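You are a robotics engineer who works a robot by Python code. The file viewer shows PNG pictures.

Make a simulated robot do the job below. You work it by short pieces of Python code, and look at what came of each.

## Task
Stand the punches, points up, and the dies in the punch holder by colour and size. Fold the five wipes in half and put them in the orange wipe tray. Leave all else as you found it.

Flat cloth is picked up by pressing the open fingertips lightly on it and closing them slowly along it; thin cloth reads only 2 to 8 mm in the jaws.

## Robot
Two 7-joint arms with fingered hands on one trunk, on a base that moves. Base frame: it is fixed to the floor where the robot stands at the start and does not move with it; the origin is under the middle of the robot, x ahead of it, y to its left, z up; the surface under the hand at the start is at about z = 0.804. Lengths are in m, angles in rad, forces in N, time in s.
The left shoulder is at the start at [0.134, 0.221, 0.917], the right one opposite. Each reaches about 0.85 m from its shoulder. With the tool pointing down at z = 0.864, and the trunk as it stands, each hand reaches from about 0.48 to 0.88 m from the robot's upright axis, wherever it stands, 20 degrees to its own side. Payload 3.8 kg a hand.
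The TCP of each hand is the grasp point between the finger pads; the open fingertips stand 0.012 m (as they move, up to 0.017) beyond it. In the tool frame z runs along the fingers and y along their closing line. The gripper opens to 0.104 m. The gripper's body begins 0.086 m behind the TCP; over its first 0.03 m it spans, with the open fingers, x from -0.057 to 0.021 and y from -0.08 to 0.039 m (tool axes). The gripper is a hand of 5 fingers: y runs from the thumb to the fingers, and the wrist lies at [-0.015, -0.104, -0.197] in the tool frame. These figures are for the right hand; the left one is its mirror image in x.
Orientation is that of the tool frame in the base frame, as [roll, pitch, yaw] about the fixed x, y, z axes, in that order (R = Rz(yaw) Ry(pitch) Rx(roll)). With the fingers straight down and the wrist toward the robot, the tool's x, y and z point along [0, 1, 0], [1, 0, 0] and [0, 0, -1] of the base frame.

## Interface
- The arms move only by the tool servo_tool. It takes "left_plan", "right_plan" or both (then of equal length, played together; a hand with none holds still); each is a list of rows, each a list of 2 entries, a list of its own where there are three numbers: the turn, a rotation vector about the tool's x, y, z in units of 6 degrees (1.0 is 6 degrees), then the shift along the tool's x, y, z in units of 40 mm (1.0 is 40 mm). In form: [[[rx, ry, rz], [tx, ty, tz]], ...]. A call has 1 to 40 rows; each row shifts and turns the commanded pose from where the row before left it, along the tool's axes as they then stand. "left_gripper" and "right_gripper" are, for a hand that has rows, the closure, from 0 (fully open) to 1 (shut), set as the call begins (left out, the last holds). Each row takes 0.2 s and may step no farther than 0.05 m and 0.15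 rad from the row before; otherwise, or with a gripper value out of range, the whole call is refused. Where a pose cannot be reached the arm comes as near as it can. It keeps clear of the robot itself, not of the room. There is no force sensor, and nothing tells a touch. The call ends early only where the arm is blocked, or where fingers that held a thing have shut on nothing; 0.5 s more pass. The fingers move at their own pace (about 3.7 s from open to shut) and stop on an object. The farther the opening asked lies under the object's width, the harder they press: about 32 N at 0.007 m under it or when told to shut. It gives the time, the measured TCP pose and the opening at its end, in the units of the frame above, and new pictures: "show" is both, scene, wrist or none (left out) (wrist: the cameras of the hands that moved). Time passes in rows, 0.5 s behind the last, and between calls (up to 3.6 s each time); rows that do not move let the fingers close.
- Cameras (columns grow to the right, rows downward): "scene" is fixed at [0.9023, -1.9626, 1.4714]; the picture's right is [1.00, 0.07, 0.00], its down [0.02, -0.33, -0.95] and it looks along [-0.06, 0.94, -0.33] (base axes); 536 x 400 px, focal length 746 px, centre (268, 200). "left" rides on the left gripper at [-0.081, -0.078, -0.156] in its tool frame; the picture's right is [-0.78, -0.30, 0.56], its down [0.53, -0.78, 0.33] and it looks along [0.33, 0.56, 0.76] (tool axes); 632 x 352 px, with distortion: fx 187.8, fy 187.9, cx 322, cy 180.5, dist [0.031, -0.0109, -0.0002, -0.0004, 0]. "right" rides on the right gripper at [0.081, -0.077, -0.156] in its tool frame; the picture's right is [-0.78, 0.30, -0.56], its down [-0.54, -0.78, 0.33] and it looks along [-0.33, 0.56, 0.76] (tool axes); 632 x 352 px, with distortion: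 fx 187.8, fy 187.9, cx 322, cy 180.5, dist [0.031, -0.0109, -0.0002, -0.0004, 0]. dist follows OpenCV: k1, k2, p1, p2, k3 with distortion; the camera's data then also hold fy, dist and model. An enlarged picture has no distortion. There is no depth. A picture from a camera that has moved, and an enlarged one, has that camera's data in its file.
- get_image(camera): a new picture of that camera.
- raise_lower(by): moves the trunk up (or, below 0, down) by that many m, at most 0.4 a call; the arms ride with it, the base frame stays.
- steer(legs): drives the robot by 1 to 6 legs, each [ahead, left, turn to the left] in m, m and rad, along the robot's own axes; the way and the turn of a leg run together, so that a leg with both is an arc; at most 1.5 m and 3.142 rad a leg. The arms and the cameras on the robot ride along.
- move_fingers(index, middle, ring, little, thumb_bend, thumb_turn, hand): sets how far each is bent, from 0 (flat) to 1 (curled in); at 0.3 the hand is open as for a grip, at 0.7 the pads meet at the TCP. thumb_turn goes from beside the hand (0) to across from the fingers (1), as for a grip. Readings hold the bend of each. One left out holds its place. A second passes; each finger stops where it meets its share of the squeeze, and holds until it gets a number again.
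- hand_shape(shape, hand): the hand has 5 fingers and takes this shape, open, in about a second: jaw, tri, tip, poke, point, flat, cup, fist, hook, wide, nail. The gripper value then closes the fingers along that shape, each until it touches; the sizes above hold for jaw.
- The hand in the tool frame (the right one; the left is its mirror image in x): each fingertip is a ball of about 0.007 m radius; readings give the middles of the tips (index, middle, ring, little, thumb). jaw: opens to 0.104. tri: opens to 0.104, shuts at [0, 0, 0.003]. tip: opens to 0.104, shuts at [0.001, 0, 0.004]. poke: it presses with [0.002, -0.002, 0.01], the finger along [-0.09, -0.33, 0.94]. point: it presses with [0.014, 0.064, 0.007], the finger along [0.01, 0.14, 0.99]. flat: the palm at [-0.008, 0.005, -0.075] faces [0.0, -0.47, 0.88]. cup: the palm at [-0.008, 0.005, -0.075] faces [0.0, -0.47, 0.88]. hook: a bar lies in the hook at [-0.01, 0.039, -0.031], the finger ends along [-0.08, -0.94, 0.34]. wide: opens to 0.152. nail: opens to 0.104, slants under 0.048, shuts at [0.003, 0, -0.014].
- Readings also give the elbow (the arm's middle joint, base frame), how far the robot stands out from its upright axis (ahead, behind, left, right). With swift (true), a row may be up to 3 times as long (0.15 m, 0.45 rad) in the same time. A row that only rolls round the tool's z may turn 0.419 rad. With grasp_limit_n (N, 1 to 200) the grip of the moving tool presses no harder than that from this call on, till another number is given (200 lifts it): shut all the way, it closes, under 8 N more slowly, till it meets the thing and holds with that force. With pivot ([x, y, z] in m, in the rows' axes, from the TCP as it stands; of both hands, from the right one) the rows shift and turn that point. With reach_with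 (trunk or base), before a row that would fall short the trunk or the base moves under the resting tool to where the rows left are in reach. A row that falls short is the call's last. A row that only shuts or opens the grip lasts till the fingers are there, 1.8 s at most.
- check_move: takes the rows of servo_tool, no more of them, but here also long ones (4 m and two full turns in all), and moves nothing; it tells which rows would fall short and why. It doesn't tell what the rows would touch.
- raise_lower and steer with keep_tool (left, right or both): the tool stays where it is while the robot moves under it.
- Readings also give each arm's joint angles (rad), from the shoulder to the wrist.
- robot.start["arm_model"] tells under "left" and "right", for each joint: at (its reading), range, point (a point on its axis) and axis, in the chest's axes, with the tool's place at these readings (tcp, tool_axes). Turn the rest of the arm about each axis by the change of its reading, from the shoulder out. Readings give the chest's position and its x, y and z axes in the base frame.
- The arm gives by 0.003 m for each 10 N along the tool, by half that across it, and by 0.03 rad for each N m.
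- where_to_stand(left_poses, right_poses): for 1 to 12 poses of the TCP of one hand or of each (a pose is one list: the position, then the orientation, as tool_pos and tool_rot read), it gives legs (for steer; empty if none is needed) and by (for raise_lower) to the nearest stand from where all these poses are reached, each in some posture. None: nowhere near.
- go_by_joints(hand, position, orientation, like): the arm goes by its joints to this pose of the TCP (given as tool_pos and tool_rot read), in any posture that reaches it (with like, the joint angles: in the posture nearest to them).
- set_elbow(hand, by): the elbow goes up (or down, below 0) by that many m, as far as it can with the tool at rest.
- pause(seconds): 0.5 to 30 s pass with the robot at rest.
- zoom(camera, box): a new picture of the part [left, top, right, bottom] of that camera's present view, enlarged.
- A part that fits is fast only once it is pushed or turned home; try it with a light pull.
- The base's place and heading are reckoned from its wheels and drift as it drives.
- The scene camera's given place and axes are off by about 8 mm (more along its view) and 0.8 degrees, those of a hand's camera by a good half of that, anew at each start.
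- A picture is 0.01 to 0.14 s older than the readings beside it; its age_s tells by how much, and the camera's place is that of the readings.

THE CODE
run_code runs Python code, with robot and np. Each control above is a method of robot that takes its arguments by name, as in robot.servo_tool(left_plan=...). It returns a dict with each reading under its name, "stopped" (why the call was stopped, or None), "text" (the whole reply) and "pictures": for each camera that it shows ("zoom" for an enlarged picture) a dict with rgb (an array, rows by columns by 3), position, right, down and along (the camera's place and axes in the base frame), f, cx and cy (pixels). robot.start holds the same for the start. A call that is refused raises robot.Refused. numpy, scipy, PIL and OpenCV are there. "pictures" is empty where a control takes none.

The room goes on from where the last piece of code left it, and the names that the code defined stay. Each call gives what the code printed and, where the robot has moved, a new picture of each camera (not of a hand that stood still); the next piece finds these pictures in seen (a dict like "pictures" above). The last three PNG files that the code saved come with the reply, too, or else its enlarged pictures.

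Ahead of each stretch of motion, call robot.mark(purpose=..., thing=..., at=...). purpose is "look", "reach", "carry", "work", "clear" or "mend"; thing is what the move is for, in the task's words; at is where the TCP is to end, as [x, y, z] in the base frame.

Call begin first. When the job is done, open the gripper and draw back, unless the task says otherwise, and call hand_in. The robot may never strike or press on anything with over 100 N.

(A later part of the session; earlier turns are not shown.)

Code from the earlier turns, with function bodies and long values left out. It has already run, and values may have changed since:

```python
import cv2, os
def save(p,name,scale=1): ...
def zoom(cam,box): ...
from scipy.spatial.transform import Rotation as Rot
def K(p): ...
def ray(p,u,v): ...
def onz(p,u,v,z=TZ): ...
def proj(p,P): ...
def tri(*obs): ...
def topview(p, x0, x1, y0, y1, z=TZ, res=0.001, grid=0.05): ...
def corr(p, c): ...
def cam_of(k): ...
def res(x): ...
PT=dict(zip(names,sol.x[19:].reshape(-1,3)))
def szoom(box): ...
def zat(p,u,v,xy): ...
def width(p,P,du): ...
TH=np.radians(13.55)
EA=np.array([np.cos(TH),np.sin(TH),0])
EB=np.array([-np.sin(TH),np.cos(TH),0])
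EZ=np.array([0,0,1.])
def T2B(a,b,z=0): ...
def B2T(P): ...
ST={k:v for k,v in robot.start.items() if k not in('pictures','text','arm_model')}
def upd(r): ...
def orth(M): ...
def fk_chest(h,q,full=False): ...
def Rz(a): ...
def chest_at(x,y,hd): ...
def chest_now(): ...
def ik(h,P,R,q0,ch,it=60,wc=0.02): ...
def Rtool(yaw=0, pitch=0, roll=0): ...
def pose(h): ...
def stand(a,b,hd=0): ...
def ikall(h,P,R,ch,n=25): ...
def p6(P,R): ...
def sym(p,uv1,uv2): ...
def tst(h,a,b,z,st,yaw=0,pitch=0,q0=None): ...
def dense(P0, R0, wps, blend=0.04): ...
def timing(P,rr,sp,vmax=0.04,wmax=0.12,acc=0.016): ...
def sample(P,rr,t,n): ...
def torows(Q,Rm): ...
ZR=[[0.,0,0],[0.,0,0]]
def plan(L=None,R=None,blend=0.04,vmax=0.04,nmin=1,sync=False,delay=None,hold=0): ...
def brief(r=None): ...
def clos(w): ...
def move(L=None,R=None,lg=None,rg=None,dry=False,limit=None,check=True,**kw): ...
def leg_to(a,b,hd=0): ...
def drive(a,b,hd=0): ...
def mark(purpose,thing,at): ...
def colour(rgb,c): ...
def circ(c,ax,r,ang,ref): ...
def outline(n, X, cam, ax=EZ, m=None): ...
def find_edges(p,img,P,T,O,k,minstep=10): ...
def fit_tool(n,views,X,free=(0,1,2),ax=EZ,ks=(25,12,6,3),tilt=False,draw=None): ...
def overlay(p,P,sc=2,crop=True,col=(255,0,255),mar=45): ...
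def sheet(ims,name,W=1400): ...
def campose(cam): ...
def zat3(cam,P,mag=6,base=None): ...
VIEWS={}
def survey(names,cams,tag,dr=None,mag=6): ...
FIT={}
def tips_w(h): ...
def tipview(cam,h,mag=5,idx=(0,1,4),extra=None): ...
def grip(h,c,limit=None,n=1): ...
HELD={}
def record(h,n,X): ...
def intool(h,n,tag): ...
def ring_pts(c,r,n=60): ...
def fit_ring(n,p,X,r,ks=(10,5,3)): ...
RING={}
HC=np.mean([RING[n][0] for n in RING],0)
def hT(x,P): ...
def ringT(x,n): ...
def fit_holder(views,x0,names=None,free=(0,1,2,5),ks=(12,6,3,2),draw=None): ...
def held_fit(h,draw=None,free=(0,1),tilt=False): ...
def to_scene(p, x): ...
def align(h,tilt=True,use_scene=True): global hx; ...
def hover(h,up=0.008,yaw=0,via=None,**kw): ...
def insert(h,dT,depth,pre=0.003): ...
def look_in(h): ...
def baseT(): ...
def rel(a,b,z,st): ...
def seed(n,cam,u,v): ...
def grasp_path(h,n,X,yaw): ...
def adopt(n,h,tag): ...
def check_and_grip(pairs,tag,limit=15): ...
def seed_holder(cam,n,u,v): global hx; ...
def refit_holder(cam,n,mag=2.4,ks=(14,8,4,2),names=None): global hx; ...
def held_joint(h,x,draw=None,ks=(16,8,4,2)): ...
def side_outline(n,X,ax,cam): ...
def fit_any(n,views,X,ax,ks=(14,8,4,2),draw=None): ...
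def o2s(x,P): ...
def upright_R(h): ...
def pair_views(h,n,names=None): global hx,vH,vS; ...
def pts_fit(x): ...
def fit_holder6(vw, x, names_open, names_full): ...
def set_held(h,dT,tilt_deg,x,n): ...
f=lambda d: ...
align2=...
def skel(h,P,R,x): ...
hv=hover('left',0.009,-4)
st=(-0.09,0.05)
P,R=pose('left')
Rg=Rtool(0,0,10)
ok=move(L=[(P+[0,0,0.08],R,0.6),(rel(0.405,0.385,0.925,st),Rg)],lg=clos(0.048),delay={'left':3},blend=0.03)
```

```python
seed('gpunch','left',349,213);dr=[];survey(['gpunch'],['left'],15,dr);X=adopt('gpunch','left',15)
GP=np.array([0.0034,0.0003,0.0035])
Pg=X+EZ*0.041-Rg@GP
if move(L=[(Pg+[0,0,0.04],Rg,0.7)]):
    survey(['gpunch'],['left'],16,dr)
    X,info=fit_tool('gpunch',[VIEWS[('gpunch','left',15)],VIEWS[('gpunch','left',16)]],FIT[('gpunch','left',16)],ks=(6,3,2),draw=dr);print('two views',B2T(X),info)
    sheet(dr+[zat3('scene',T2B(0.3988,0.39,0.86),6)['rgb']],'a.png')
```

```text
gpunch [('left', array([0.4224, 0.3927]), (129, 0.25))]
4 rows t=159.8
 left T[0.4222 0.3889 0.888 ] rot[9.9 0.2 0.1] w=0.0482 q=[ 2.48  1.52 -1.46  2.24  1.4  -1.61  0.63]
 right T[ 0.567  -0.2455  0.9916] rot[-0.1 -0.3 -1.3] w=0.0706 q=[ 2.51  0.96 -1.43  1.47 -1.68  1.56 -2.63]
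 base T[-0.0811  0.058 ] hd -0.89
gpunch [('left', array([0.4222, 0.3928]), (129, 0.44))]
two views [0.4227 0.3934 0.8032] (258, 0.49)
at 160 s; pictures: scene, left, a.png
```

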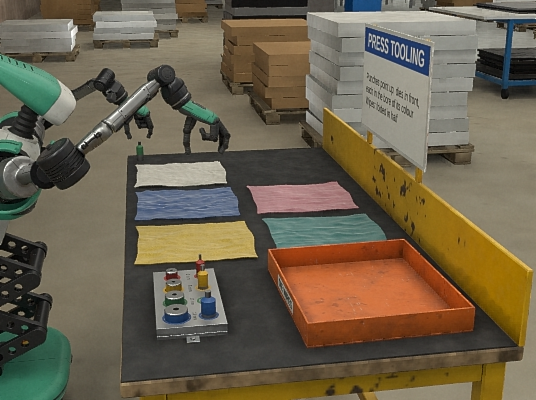

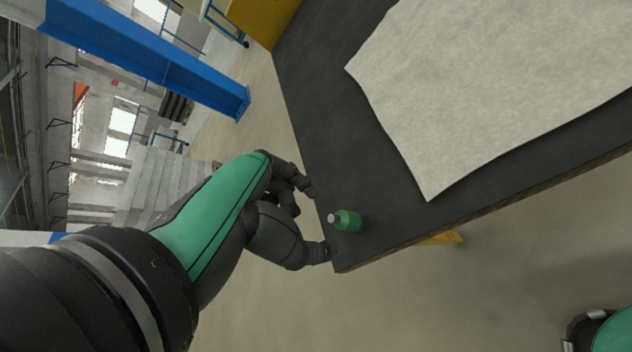

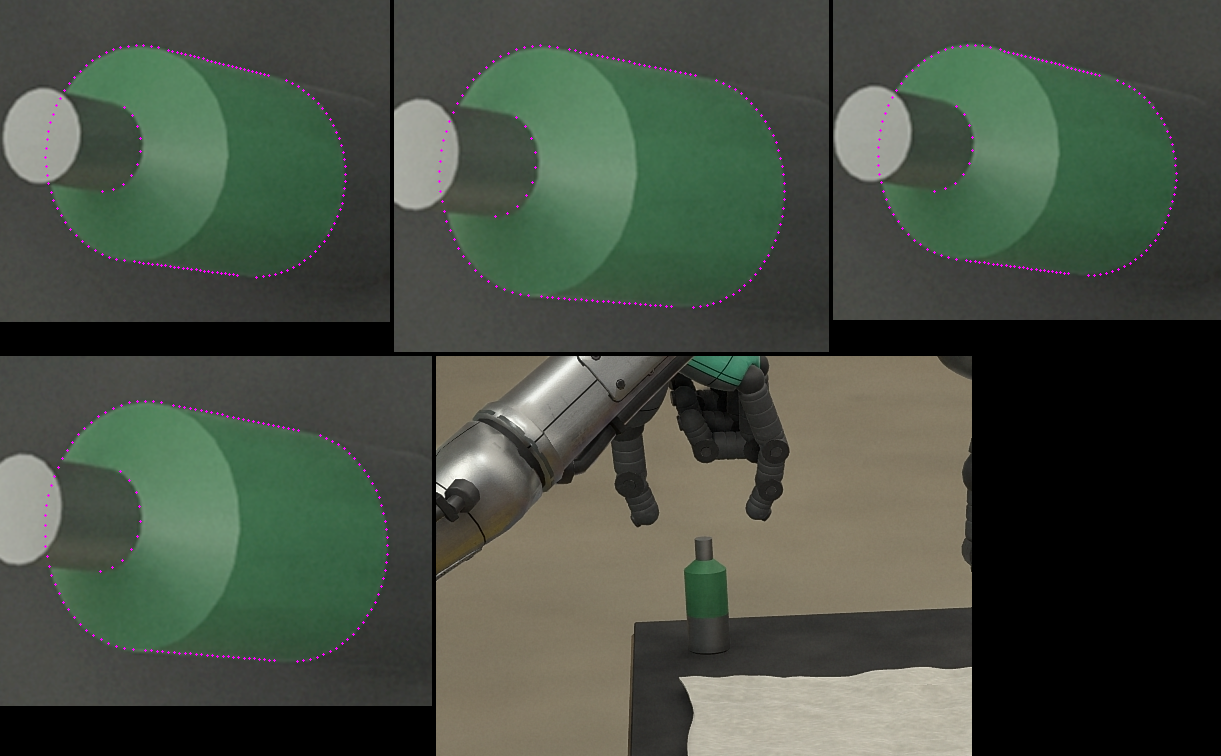

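```python
brief()
Xg=T2B(0.4227,0.3934,0.8032)
q=zat3('left',Xg+[0,0,.03],6);Y,info=fit_tool('gpunch',[q],Xg,free=(0,1),ks=(12,6,3));print('still at',B2T(Y),info)
if info[0]>80 and np.linalg.norm(Y-Xg)<0.002:
    Pg=Xg+EZ*0.041-Rg@GP;P,R=pose('left')
    mark('reach','green punch',Pg)
    if move(L=[(np.r_[Pg[:2],P[2]-0.012],Rg,0.5),(Pg,Rg,0.4)],blend=0.008):
        q=zat3('left',Xg+[0,0,.03],5);Y,info=fit_tool('gpunch',[q],Xg,free=(0,1),ks=(12,6,3));P,R=pose('left')
        t=R.T@(Y+EZ*0.041-P);print('grip point in tool',t,info)
        if info[0]>80 and abs(t[0]-GP[0])<0.0013:
            grip('left',1.0,9)
            dr=[];q=zat3('left',Xg+[0,0,.03],5);Y,info=fit_tool('gpunch',[q],Y,free=(0,1),ks=(12,6,3),draw=dr);record('left','gpunch',Y)
            sheet(dr+[zat3('left',P,3)['rgb'],zat3('scene',T2B(0.3988,0.39,0.86),6)['rgb']],'a.png',1600)
```

```text
t=159.8
 left T[0.4222 0.3889 0.888 ] rot[9.9 0.2 0.1] w=0.0482 q=[ 2.48  1.52 -1.46  2.24  1.4  -1.61  0.63]
 right T[ 0.567  -0.2455  0.9916] rot[-0.1 -0.3 -1.3] w=0.0706 q=[ 2.51  0.96 -1.43  1.47 -1.68  1.56 -2.63]
 base T[-0.0811  0.058 ] hd -0.89
still at [0.4227 0.3933 0.8032] (129, 0.25)
4 rows t=160.9
 left T[0.4225 0.3897 0.8473] rot[9.9 0.2 0.1] w=0.0482 q=[ 2.4   1.58 -1.5   2.31  1.33 -1.52  0.65]
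 right T[ 0.5671 -0.2455  0.9915] rot[-0.1 -0.3 -1.3] w=0.0706 q=[ 2.51  0.96 -1.43  1.47 -1.68  1.56 -2.63]
 base T[-0.0811  0.0579] hd -0.89
grip point in tool [ 0.0031 -0.      0.0037] (128, 0.26)
t=162.8
 left T[0.4225 0.3897 0.8473] rot[9.9 0.2 0.1] w=0.0194 q=[ 2.4   1.58 -1.5   2.31  1.33 -1.52  0.65]
 right T[ 0.567  -0.2455  0.9916] rot[-0.1 -0.3 -1.3] w=0.0706 q=[ 2.51  0.96 -1.43  1.47 -1.68  1.56 -2.63]
 base T[-0.0811  0.058 ] hd -0.89
[[0.0004, 0.0161, 0.0051], [0.0087, -0.0036, -0.0517], [0.0251, -0.0072, -0.06], [0.036, -0.0067, -0.0659], [-0.0001, -0.0178, 0.0026]] [0.63, 0.96, 0.98, 0.99, 0.62, 1.0]
in hand {'n': 'gpunch', 't': array([-0.0042,  0.0007,  0.044 ]), 'ax': array([ 0.1721, -0.0035, -0.9851])}
at 163 s; pictures: scene, left, a.png
```

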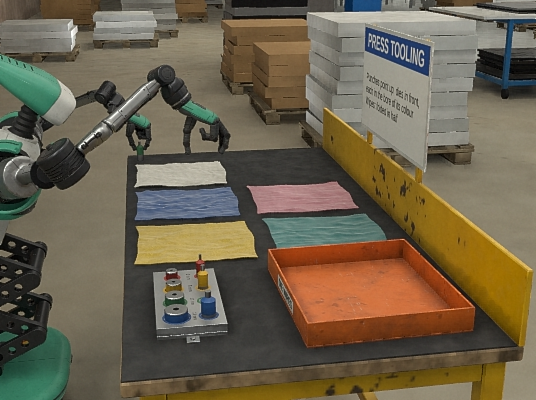

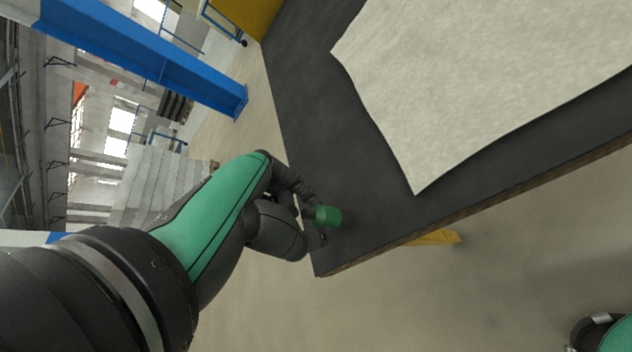

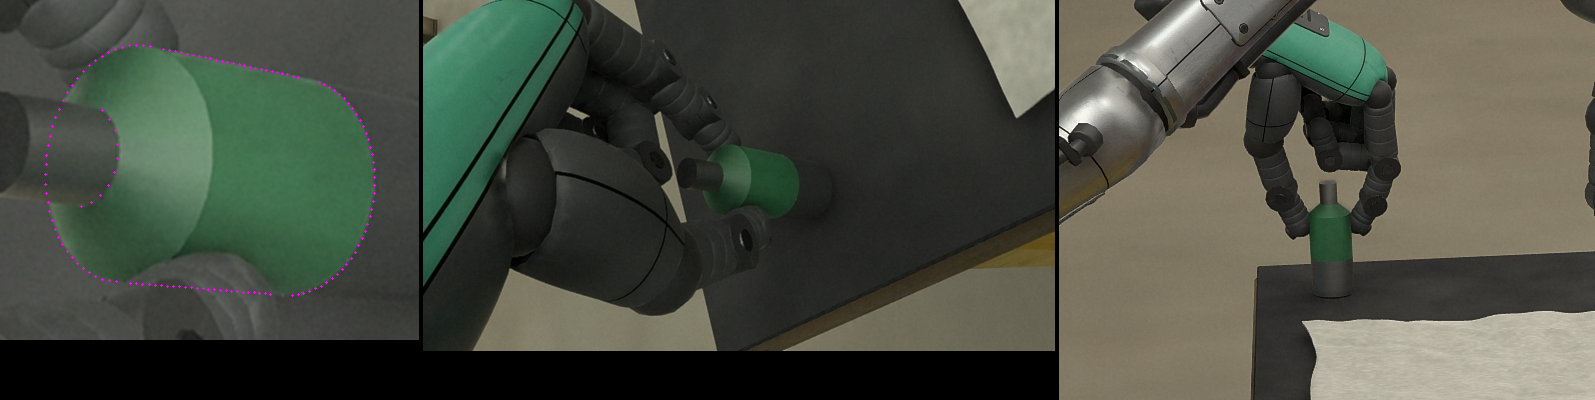

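```python
st2=(-0.09,-0.80)
PL,RL=pose('left')
mark('carry','green punch',T2B(0.495,-0.815,0.857))
move(L=[(PL+[0,0,0.06],RL,0.6),(rel(0.495,-0.79,0.955,st2),Rtool(-1,0,10))])
(Y,info),X=held_fit('left');print('carried',B2T(X),'fit',B2T(Y),info,ST['left_fingertips'])
if ST['left_gripper_width']>0.015:
    drive(*st2);print(ST['left_fingertips'])
    hx=np.r_[T2B(-0.024,-0.03,-0.002),0,0,-0.04]
    sheet(refit_holder('left','gdie',ks=(24,14,6,3,2),mag=2),'a.png')
```

```text
13 rows t=165.8
 left T[0.5024 0.0671 0.9548] rot[10.2 -0.4 -1.2] w=0.0191 q=[ 2.55  0.37 -1.49  1.62  1.4  -1.74  1.12]
 right T[ 0.5673 -0.2455  0.9913] rot[-0.1 -0.3 -1.3] w=0.0706 q=[ 2.51  0.95 -1.43  1.47 -1.68  1.56 -2.63]
 base T[-0.0811  0.058 ] hd -0.89
carried [0.5034 0.0707 0.9107] fit [0.5037 0.071  0.9107] (94, 0.45) [[0.0004, 0.0161, 0.0051], [0.0094, -0.0041, -0.0585], [0.0248, -0.0055, -0.0648], [0.0368, -0.0059, -0.071], [-0.0001, -0.0178, 0.0026]]
t=171.0
 left T[ 0.5066 -0.8144  0.9547] rot[10.1 -0.3  0.5] w=0.0194 q=[ 2.55  0.37 -1.49  1.62  1.4  -1.74  1.12]
 right T[ 0.5808 -1.1254  0.9913] rot[-0.1 -0.3  0.4] w=0.0706 q=[ 2.51  0.95 -1.43  1.47 -1.68  1.56 -2.63]
 base T[-0.0757 -0.8452] hd 1.18
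[[0.0004, 0.0161, 0.0051], [0.0094, -0.0041, -0.0585], [0.0265, -0.0044, -0.0662], [0.0368, -0.0059, -0.071], [0.0007, -0.0177, 0.0032]]
holder [-0.0197 -0.0263 -0.0019] -3.09 (375, 0.25)
at 171 s; pictures: scene, right, left, a.png
```

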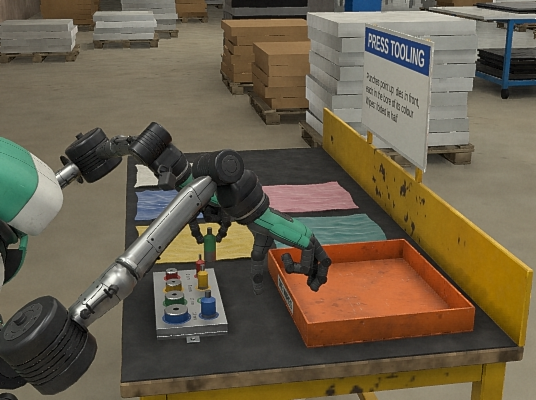

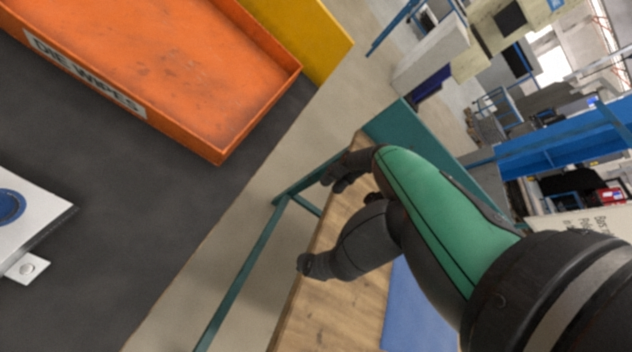

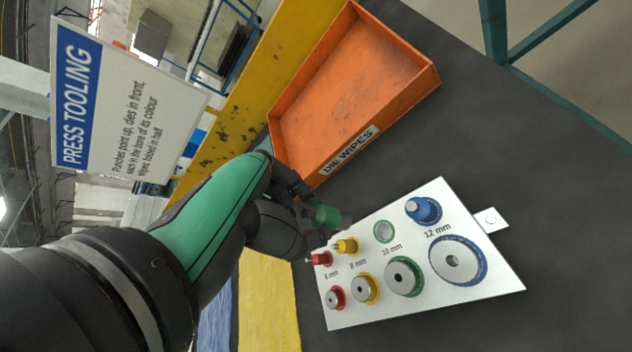

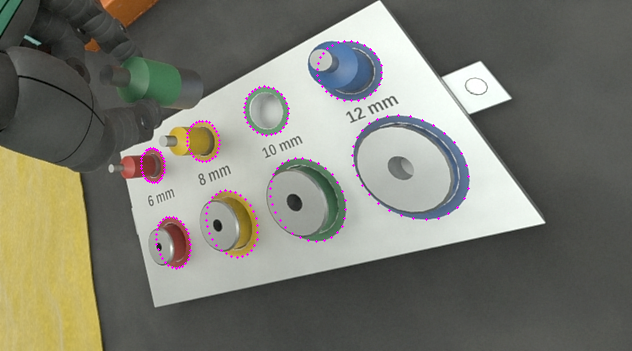

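```python
Rg2=Rtool(-2,0,10);B=hT(hx,RING['gpunch'][0])[0];Pt=B+[0,0,0.011]-Rg2@HELD['left']['t']
mark('carry','green punch',Pt-[0,0,0.024])
move(L=[(Pt+[0,0,0.045],Rg2),(Pt,Rg2,0.6)],blend=0.02)
out=align2('left','gpunch',[],['rdie','ydie','gdie','bdie','bpunch','gpunch','ypunch']);print(ST['left_fingertips'])
```

```text
5 rows t=172.4
 left T[ 0.4957 -0.8166  0.8809] rot[10.2 -0.1 -2. ] w=0.0194 q=[ 2.46  0.43 -1.55  1.81  1.33 -1.65  1.23]
 right T[ 0.5807 -1.1251  0.9918] rot[-0.1 -0.3  0.4] w=0.0706 q=[ 2.51  0.95 -1.43  1.47 -1.68  1.57 -2.63]
 base T[-0.0757 -0.8452] hd 1.18
holder [-0.0201 -0.0259 -0.002 ] [-0.1571  0.4875 -3.1147] (354, 0.25)
carried [ 0.5569  0.2995 11.3604]
upright foot [ 0.8236  1.2187 10.816 ] (167, 0.44)
fit foot [ 0.32    1.9044 10.8315] tilt [ 0.9254 -1.16  ] (162, 0.34)
[[0.0004, 0.0161, 0.0051], [0.0094, -0.0041, -0.0585], [0.0265, -0.0044, -0.0662], [0.0368, -0.0059, -0.071], [0.0007, -0.0177, 0.0032]]
at 172 s; pictures: scene, left, a.png
```

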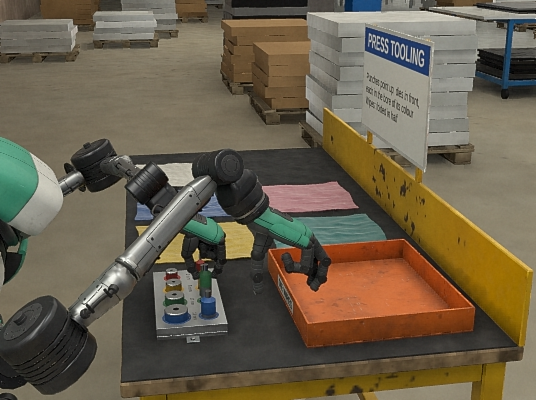

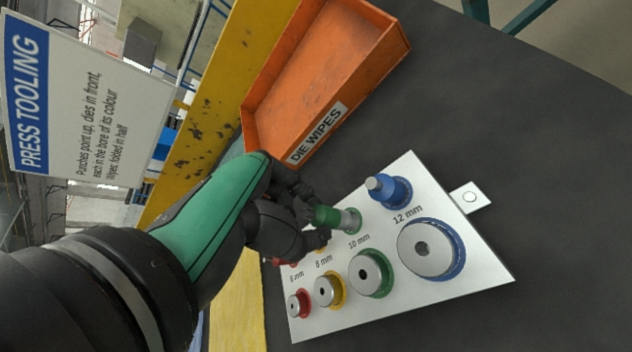

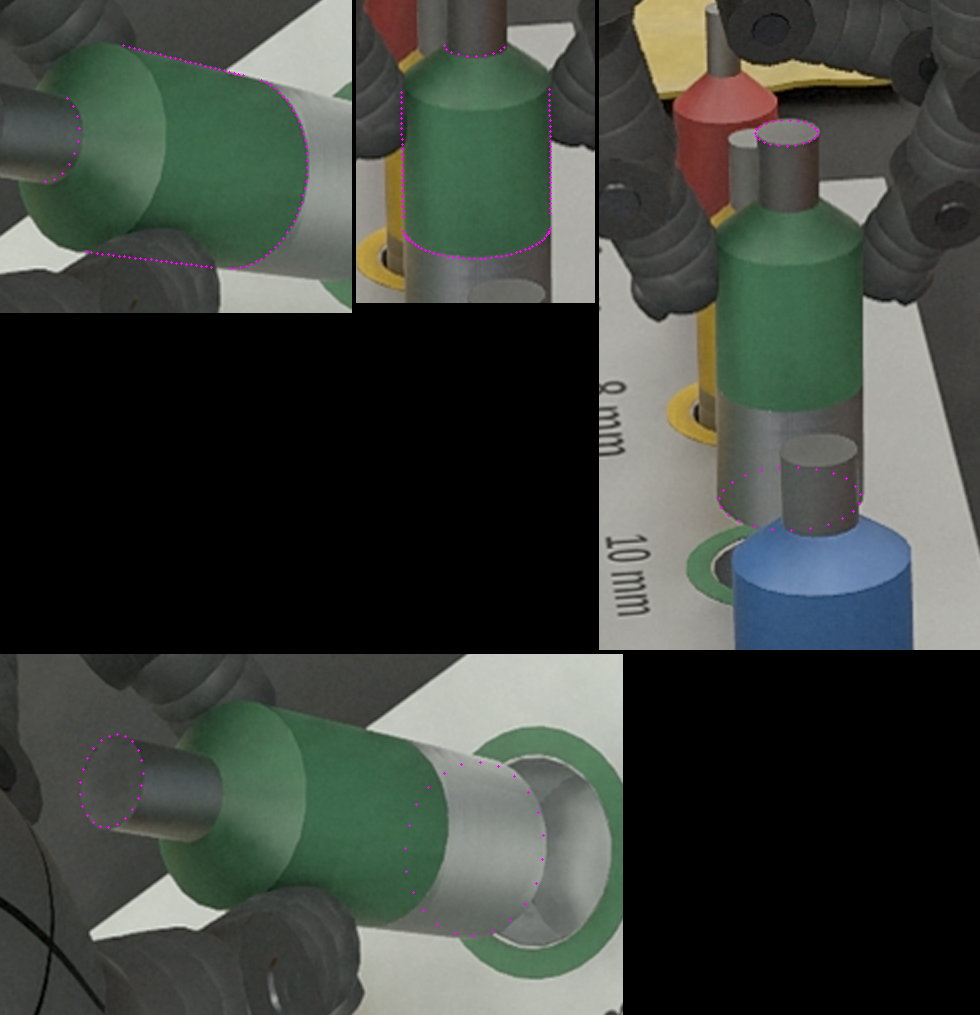

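```python
insert('left',(0.0004,0.0016,0.0108),0.0136,pre=0.004);print(ST['left_fingertips'])
look_in('left')
```

```text
t=174.3
 left T[ 0.4953 -0.8181  0.8568] rot[10.2  0.  -1.9] w=0.0194 q=[ 2.42  0.44 -1.57  1.84  1.29 -1.63  1.26]
 right T[ 0.5808 -1.1251  0.9915] rot[-0.1 -0.3  0.4] w=0.0706 q=[ 2.51  0.95 -1.43  1.47 -1.68  1.57 -2.63]
 base T[-0.0757 -0.8452] hd 1.18
aim [ 0.4953 -0.8182  0.8565]
[[0.0004, 0.0161, 0.0051], [0.0094, -0.0041, -0.0585], [0.0265, -0.0044, -0.0662], [0.0368, -0.0059, -0.071], [0.0007, -0.0177, 0.0032]]
scene: foot - bore mouth (mm) [  1.1904  -0.2869 -11.3204] (63, 0.57)
at 174 s; pictures: scene, left, a.png
```

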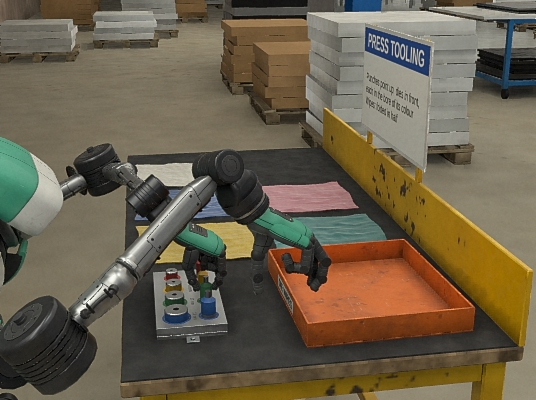

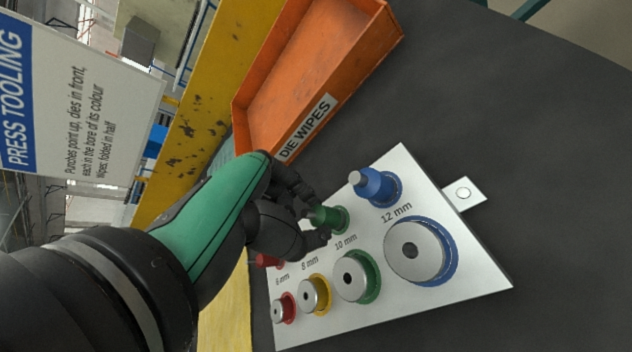

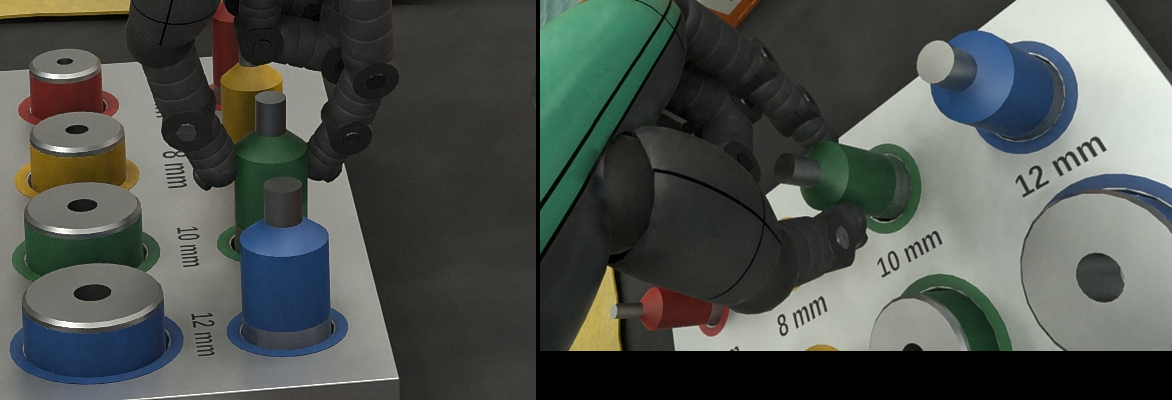

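```python
WX=np.r_[hx[:3],0,0,hx[5]];WX[2]=0
def tw(a,b,z=0): return hT(WX,T2B(a,b,z))[0]
def wt(P): return B2T(o2s(WX,P)[0])
def Rw(yaw=0,pitch=0,roll=0): return Rtool(yaw+np.degrees(WX[5]),pitch,roll)
def Rh(h,pitch=0,yaw=6,roll=5):
    s=1 if h=='left' else -1
    return Rw(-s*yaw,0,-s*roll) if pitch==0 else Rot.from_rotvec(-np.radians(pitch)*(Rz(WX[5])@EB)).as_matrix()@Rw(-s*yaw,0,-s*roll)
print(B2T(Rh('left')[:,2]),B2T(Rh('right',30)[:,2]))
def stand_w(a,b): P=tw(a,b);return chest_at(P[0],P[1],TH+WX[5])
HW=0.096
for nm,sa,a,z,pt in[('far pick',.07,.852,.816,0),('far hover',.07,.852,.90,0),('far lift',.07,.85,1.02,25),('near pick',-.01,.52,.816,0),('near lift',-.01,.56,1.0,0),('touch',.07,.94,.95,30),('touch hi',.07,.92,1.02,30),('laid',.07,.80,.825,30),('laid45',.07,.81,.825,45)]:
    for h in('left','right'):
        s=1 if h=='left' else -1
        q,e,m,el=ik(h,tw(a,-.4+s*HW,z),Rh(h,pt),ST[h+'_joint angles'],stand_w(sa,-.4));print(nm,h,round(e,3),round(m,2),q.round(2),(wt(el)-[0,-.4,0]).round(2))
print({k:B2T(v).round(3) for k,v in PT.items() if k.startswith('c_')})
```

```text
[-0.0138 -0.0861 -0.9962] [ 0.4942  0.0602 -0.8673]
far pick left 0.0 0.76 [ 2.04  0.42 -1.28  1.11  1.16 -1.25  0.61] [0.49 0.31 0.93]
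far pick right 0.0 0.51 [ 2.19  0.44 -1.56  1.11 -1.78  1.13 -2.49] [ 0.48 -0.32  0.96]
far hover left 0.0 0.64 [ 2.18  0.34 -1.24  0.95  1.22 -1.36  0.52] [0.49 0.29 0.97]
far hover right 0.0 0.41 [ 2.3   0.36 -1.49  0.95 -1.71  1.26 -2.59] [ 0.48 -0.3   1.  ]
far lift left 0.0 0.75 [ 2.2   0.47 -1.09  1.29  0.92 -1.26  0.65] [0.47 0.33 0.98]
far lift right 0.0 0.54 [ 2.42  0.52 -1.45  1.29 -1.99  1.1  -2.39] [ 0.45 -0.34  1.02]
near pick left 0.0 0.24 [ 2.11  0.96 -1.33  2.27  1.23 -1.47  1.23] [0.32 0.44 0.94]
near pick right 0.0 0.25 [ 2.19  0.96 -1.42  2.27 -1.89  1.43 -1.89] [ 0.31 -0.45  0.95]
near lift left 0.0 0.33 [ 2.45  0.73 -1.23  1.76  1.51 -1.68  0.98] [0.34 0.39 1.02]
near lift right 0.0 0.36 [ 2.49  0.73 -1.28  1.76 -1.6   1.65 -2.16] [ 0.34 -0.4   1.03]
touch left 0.0 0.74 [ 2.09  0.34 -1.15  0.99  0.82 -0.92  0.58] [0.49 0.29 0.95]
touch right 0.0 0.6 [ 2.34  0.37 -1.66  0.98 -2.01  0.75 -2.4 ] [ 0.48 -0.3   1.  ]
touch hi left 0.0 0.71 [ 2.2   0.31 -1.09  0.95  0.86 -1.04  0.51] [0.49 0.28 0.98]
touch hi right 0.0 0.5 [ 2.42  0.36 -1.56  0.95 -1.94  0.87 -2.5 ] [ 0.47 -0.3   1.03]
laid left 0.0 0.64 [ 1.85  0.78 -1.29  1.87  0.52 -1.07  1.12] [0.43 0.41 0.89]
laid right 0.0 0.29 [ 2.12  0.8  -1.6   1.87 -2.57  0.99 -1.85] [ 0.43 -0.41  0.94]
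laid45 left 0.0 0.58 [ 1.73  0.81 -1.3   1.93  0.08 -0.98  1.32] [0.42 0.41 0.86]
laid45 right 0.079 0.0 [ 2.12  0.82 -1.74  1.94 -2.86  0.97 -1.54] [ 0.43 -0.42  0.93]
{'c_pinkNL': array([0.711, 0.017, 0.809]), 'c_whFR': array([0.659, 0.058, 0.807]), 'c_blFL': array([0.663, 0.009, 0.809]), 'c_whFL': array([0.662, 0.31 , 0.808]), 'c_pinkFL': array([0.994, 0.009, 0.808]), 'c_yNR': array([ 0.379, -0.531,  0.808]), 'c_yFL': array([ 0.663, -0.289,  0.808]), 'c_blFR': array([ 0.659, -0.241,  0.807]), 'c_pinkNR': array([ 0.707, -0.235,  0.807]), 'c_tealNL': array([ 0.711, -0.284,  0.809]), 'c_whNL': array([0.382, 0.317, 0.808]), 'c_whNR': array([0.378, 0.068, 0.807])}
at 174 s; pictures: none, as the robot has not moved
```

```python
def ahead(P,R,sa,sb):
    # the pose that the hand must have now to be at (P,R) once the base stands at bench place (sa,sb)
    x,y,h=ST['robot x, y, heading'];S=tw(sa,sb);D=Rz(h-(TH+WX[5]))
    return D@(P-[S[0],S[1],0])+[x,y,0],D@R
def drive_w(sa,sb): S=B2T(tw(sa,sb));return drive(S[0],S[1],np.degrees(WX[5]))
SG={'left':1,'right':-1}
def both(a,b,z,pitch=0,hw=None): return {h:(tw(a,b+SG[h]*(hw or HW),z),Rh(h,pitch)) for h in SG}
sw=(0.07,-0.408);hv=both(0.84,-0.408,0.915);hv={h:ahead(*hv[h],*sw) for h in SG}
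P,R=pose('left')
mark('clear','green punch',P+[0,0,0.08])
ok=move(L=[(P+[0,0,0.075],R,0.6),hv['left']],R=[hv['right']],lg=clos(0.05),delay={'left':3,'right':8},blend=0.03)
if ok:
    mark('reach','teal wipe',tw(0.852,-0.408,0.817))
    for h in SG: upd(robot.hand_shape(shape='jaw',hand=h))
    drive_w(*sw)
    save(zat3('scene',HC+[0,0,.02],5),'a.png',1.5)
```

```text
17 rows t=179.4
 left T[ 0.6912 -0.7341  0.9155] rot[-5.1 -0.  -4.9] w=0.0497 q=[ 2.32  0.37 -1.46  0.99  1.42 -1.3   0.57]
 right T[ 0.6963 -0.9255  0.9146] rot[4.9 0.2 7. ] w=0.0706 q=[ 2.31  0.38 -1.46  0.98 -1.73  1.3  -2.59]
 base T[-0.0757 -0.8452] hd 1.18
t=184.6
 left T[ 0.8476 -0.3588  0.9161] rot[-5.1  0.1 -9.7] w=0.0990 q=[ 2.32  0.37 -1.46  0.99  1.42 -1.3   0.57]
 right T[ 0.8368 -0.5503  0.9156] rot[ 4.9 -0.1  2.2] w=0.0940 q=[ 2.31  0.38 -1.46  0.98 -1.73  1.3  -2.59]
 base T[ 0.0742 -0.3978] hd -3.47
at 186 s; pictures: scene, right, left, a.png
```

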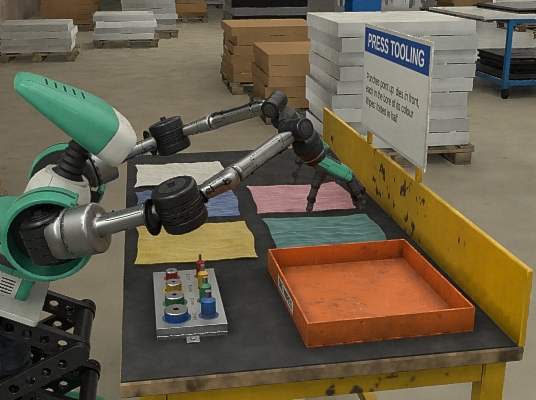

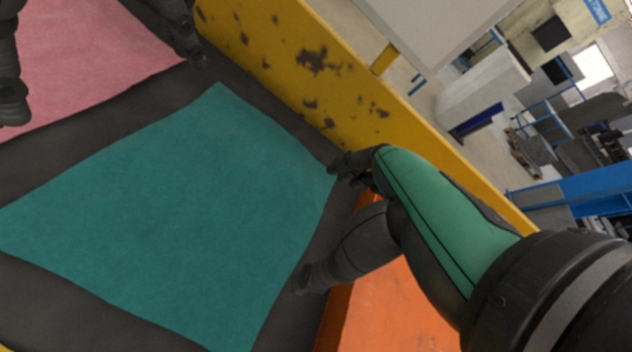

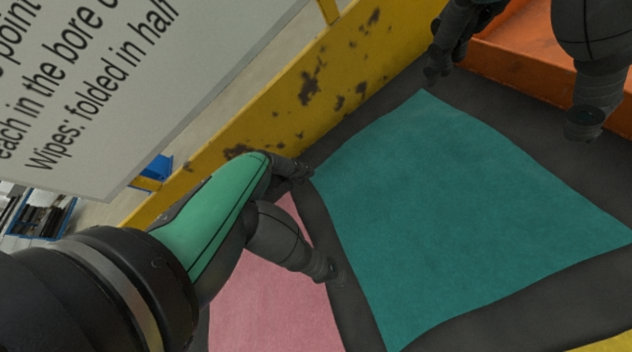

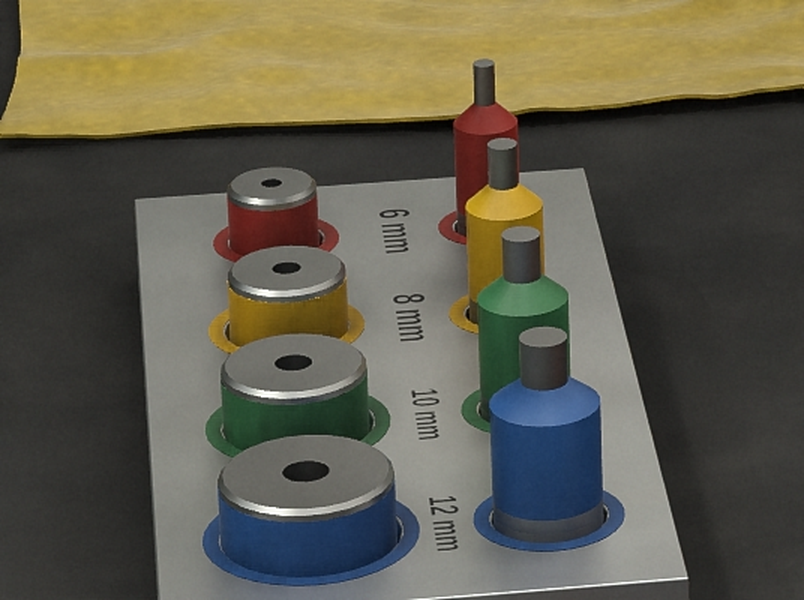

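```python
def topw(p,a0,a1,b0,b1,z=0.8075,res=0.001,grid=0.05,scene=False,marks=()):
    A,B=np.meshgrid(np.arange(a1,a0,-res),np.arange(b1,b0,-res),indexing='ij')
    P=A.reshape(-1,1)*EA+B.reshape(-1,1)*EB+z*EZ
    if not scene: P=hT(WX,P)
    uv=proj(p,P).reshape(A.shape+(2,)).astype(np.float32)
    im=cv2.remap(np.ascontiguousarray(p['rgb']),uv[...,0]-0.5,uv[...,1]-0.5,cv2.INTER_CUBIC)
    if grid:
        ov=im.copy();gs=[(g,int(round((a1-g)/res))) for g in np.arange(np.ceil(a0/grid)*grid,a1,grid)];hs=[(g,int(round((b1-g)/res))) for g in np.arange(np.ceil(b0/grid)*grid,b1,grid)]
        for g,r in gs: cv2.line(ov,(0,r),(im.shape[1],r),(255,255,255),1)
        for g,c in hs: cv2.line(ov,(c,0),(c,im.shape[0]),(255,255,255),1)
        im=cv2.addWeighted(im,0.8,ov,0.2,0)
        for g,r in gs: cv2.putText(im,'%.2f'%g,(2,r-2),0,0.35,(0,255,255),1)
        for g,c in hs: cv2.putText(im,'%.2f'%g,(c+1,10),0,0.35,(0,255,255),1)
    for m in marks: cv2.drawMarker(im,(int((b1-m[1])/res),int((a1-m[0])/res)),(255,0,255),cv2.MARKER_CROSS,9,1)
    return im
def tops(a,b,z=0.8075,ha=0.2,hb=0.22,name='a.png',res=0.00075,cams=('left','right')):
    mk=[wt(pose(h)[0]) for h in SG]
    sheet([topw(campose(c),a-ha,a+ha,b-hb,b+hb,z,res,marks=mk,scene=c=='scene') for c in cams],name,1900)
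print([wt(pose(h)[0]) for h in SG])
tops(0.85,-0.41)
```

```text
[array([ 0.8444, -0.3131,  0.9161]), array([ 0.8438, -0.5049,  0.9156])]
at 188 s; pictures: a.png
```

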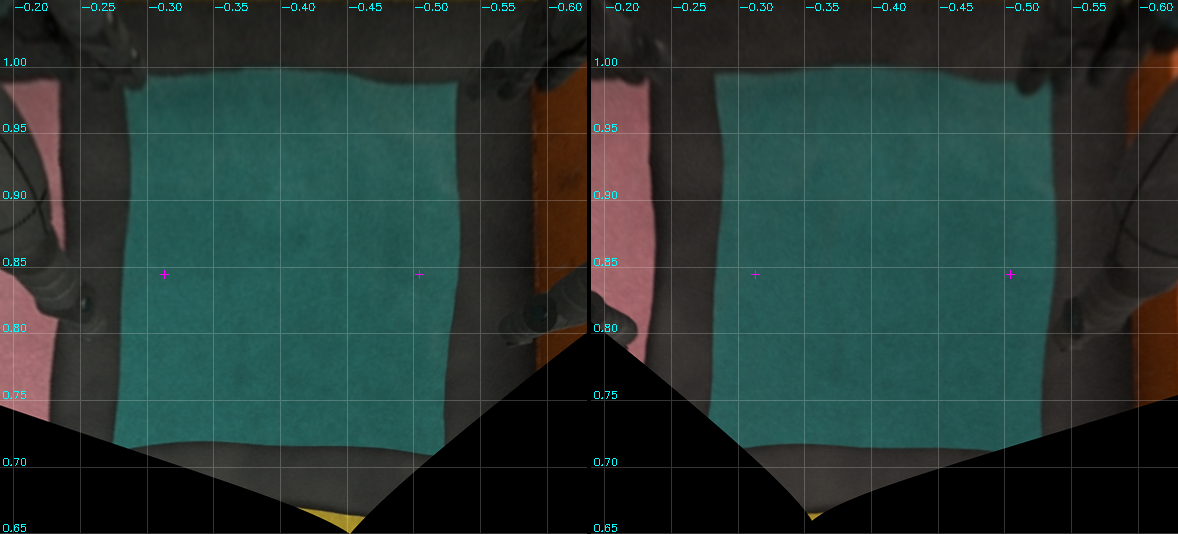

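```python
ZC={'left':0.8185,'right':0.8235}
def press_poses(aL,aR,b,press=0.0025):
    return {h:(tw(a-0.001,b+SG[h]*HW-0.003,ZC[h]-press),Rh(h)) for h,a in(('left',aL),('right',aR))}
def go_press(pp,w=0.05):
    return move(L=[(pp['left'][0]+[0,0,0.018],pp['left'][1],0.45),(*pp['left'],0.18)],R=[(pp['right'][0]+[0,0,0.018],pp['right'][1],0.45),(*pp['right'],0.18)],lg=clos(w),rg=clos(w),blend=0.006,sync=True)
pp=press_poses(0.855,0.851,-0.41)
mark('reach','teal wipe',pp['right'][0])
go_press(pp)
def contact(pp):
    for h in SG: print(h,'above aim (mm)',(B2T(pose(h)[0]-pp[h][0])*1000).round(1),ST[h+'_bend'],ST[h+'_fingertips'])
contact(pp)
def cloth_views(name='a.png',mag=3,smag=4):
    c=(pose('left')[0]+pose('right')[0])/2
    sheet([zat3(h,pose(h)[0],mag)['rgb'] for h in SG]+[zat3('scene',o2s(WX,c)[0],smag)['rgb']],name,1300)
cloth_views()
```

```text
9 rows t=191.4
 left T[ 0.8576 -0.3621  0.8161] rot[-5.1  0.2 -9.3] w=0.0504 q=[ 2.17  0.42 -1.52  1.1   1.33 -1.14  0.66]
 right T[ 0.8435 -0.554   0.8204] rot[4.9 0.  3.1] w=0.0493 q=[ 2.17  0.46 -1.51  1.12 -1.8   1.15 -2.53]
 base T[ 0.0742 -0.3975] hd -3.47
left above aim (mm) [0.6 1.  0.1] [0.5, 0.51, 0.51, 0.51, 0.5, 1.0] [[-0.0059, 0.0319, 0.0044], [0.0105, 0.0322, 0.0035], [0.0266, 0.0336, -0.0004], [0.0423, 0.0351, -0.0118], [0.0004, -0.0331, 0.0031]]
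right above aim (mm) [ 0.7  0.6 -0.6] [0.51, 0.51, 0.51, 0.51, 0.51, 1.0] [[0.0053, 0.0321, 0.0039], [-0.0109, 0.032, 0.0042], [-0.0268, 0.0325, -0.0002], [-0.0416, 0.0343, -0.0118], [0.0004, -0.0334, 0.0034]]
at 191 s; pictures: scene, right, left, a.png
```

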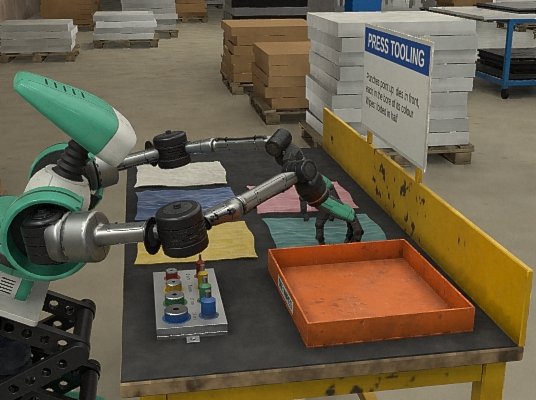

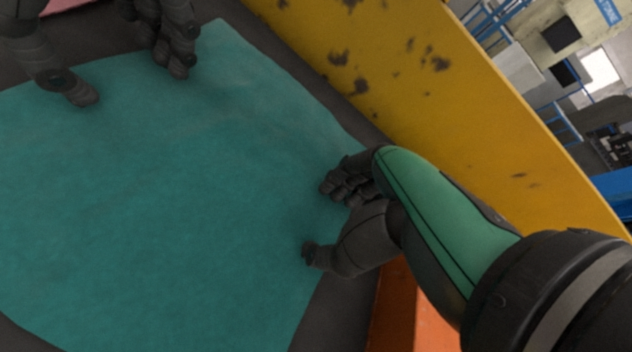

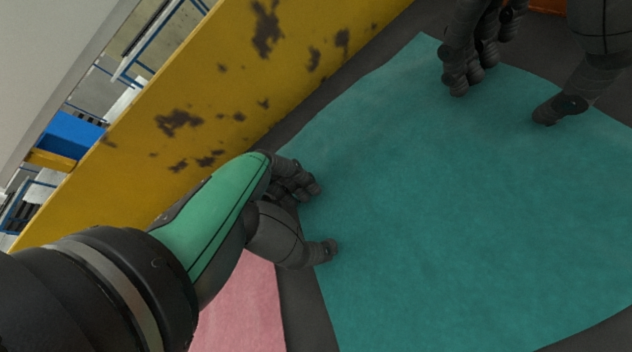

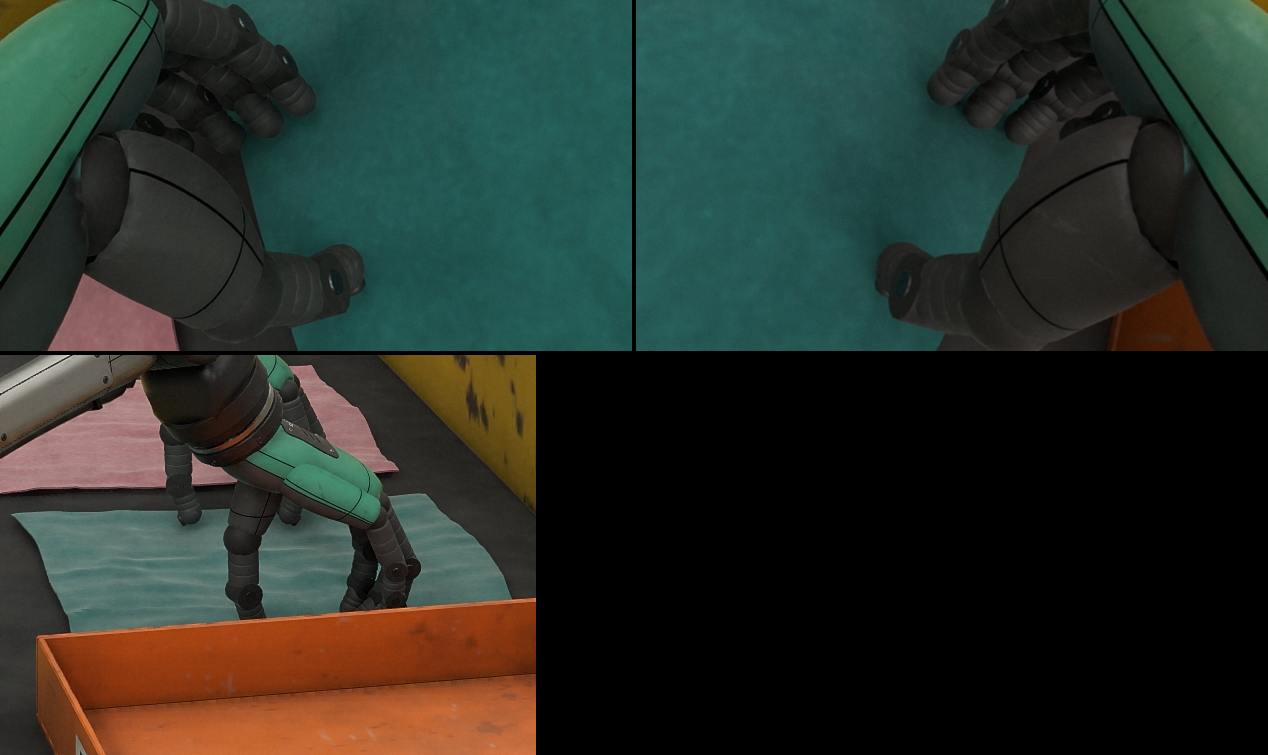

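```python
def nudge(dl,dr_,n=2,**kw):
    pl={}
    for h,d in(('left',dl),('right',dr_)):
        R=pose(h)[1];pl[h+'_plan']=[[[0.,0,0],list(map(float,R.T@np.array(d,float)/n/0.04))]]*n
    r=upd(robot.servo_tool(**pl,**kw));brief(r);return r
nudge([0,0,-0.003],[0,0,-0.003])
for h in SG: pp[h]=(pp[h][0]-[0,0,0.003],pp[h][1])
contact(pp);cloth_views(smag=6)
```

```text
t=192.1
 left T[ 0.8573 -0.3619  0.8152] rot[-5.1  0.  -9.3] w=0.0508 q=[ 2.16  0.43 -1.52  1.11  1.32 -1.14  0.67]
 right T[ 0.8432 -0.5544  0.8198] rot[ 4.9 -0.2  3.2] w=0.0497 q=[ 2.16  0.46 -1.51  1.12 -1.8   1.14 -2.53]
 base T[ 0.0743 -0.3975] hd -3.47
left above aim (mm) [0.2 1.2 2.2] [0.5, 0.51, 0.51, 0.51, 0.5, 1.0] [[-0.0059, 0.0319, 0.0044], [0.0121, 0.0328, 0.0039], [0.0266, 0.0336, -0.0004], [0.0423, 0.0351, -0.0118], [0.0004, -0.0331, 0.0031]]
right above aim (mm) [0.5 0.3 1.8] [0.51, 0.51, 0.51, 0.51, 0.51, 1.0] [[0.0053, 0.0321, 0.0039], [-0.0109, 0.032, 0.0042], [-0.0268, 0.0325, -0.0002], [-0.0416, 0.0343, -0.0118], [0.0004, -0.0334, 0.0034]]
at 192 s; pictures: scene, a.png
```

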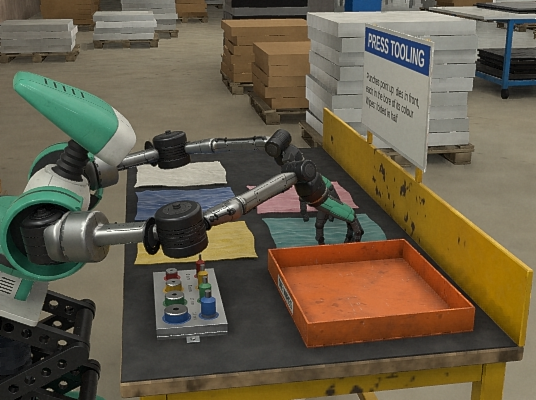

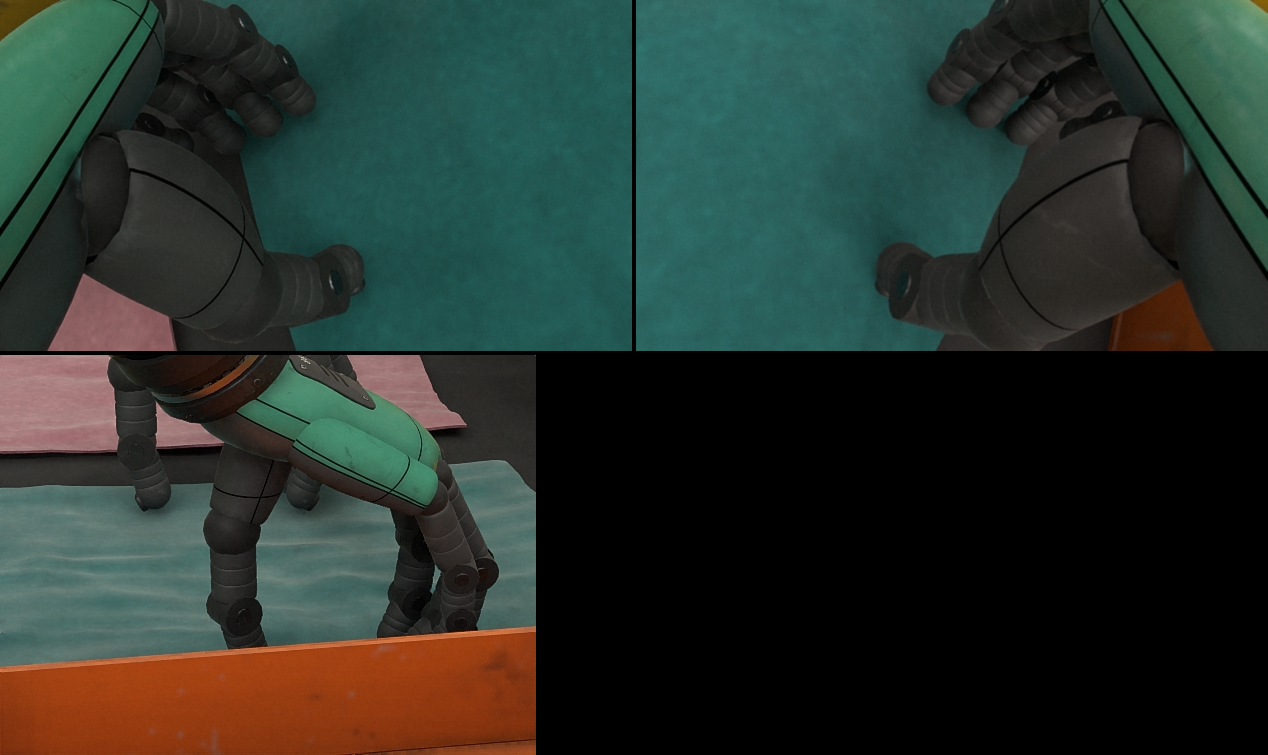

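```python
r=upd(robot.servo_tool(left_plan=[ZR],right_plan=[ZR],left_gripper=1.0,right_gripper=1.0,grasp_limit_n=25));brief(r)
contact(pp);cloth_views(smag=4)
```

```text
t=196.4 STOPPED: stopped in row 1 (right hand): the held thing left the tool; the commanded pose is now the measured one
 left T[ 0.8578 -0.3621  0.8149] rot[-5.1 -0.1 -9.4] w=0.0000 q=[ 2.16  0.43 -1.52  1.11  1.32 -1.14  0.67]
 right T[ 0.844  -0.5549  0.8192] rot[ 4.8 -0.3  3.2] w=0.0000 q=[ 2.17  0.46 -1.51  1.12 -1.8   1.14 -2.52]
 base T[ 0.0742 -0.3975] hd -3.47
left above aim (mm) [0.8 1.1 1.9] [0.72, 0.63, 0.71, 0.71, 0.7, 1.0] [[-0.0026, -0.0019, 0.002], [0.0106, 0.0179, 0.003], [0.028, 0.0031, -0.0001], [0.042, 0.0061, -0.0127], [0.0081, 0.0071, 0.0004]]
right above aim (mm) [ 1.3 -0.2  1.2] [0.73, 0.6, 0.7, 0.7, 0.7, 1.0] [[0.0062, -0.0038, 0.0013], [-0.0114, 0.0214, 0.0024], [-0.0266, 0.0074, 0.0003], [-0.0412, 0.0095, -0.0126], [-0.0047, 0.0139, -0.0023]]
at 196 s; pictures: scene, right, left, a.png
```

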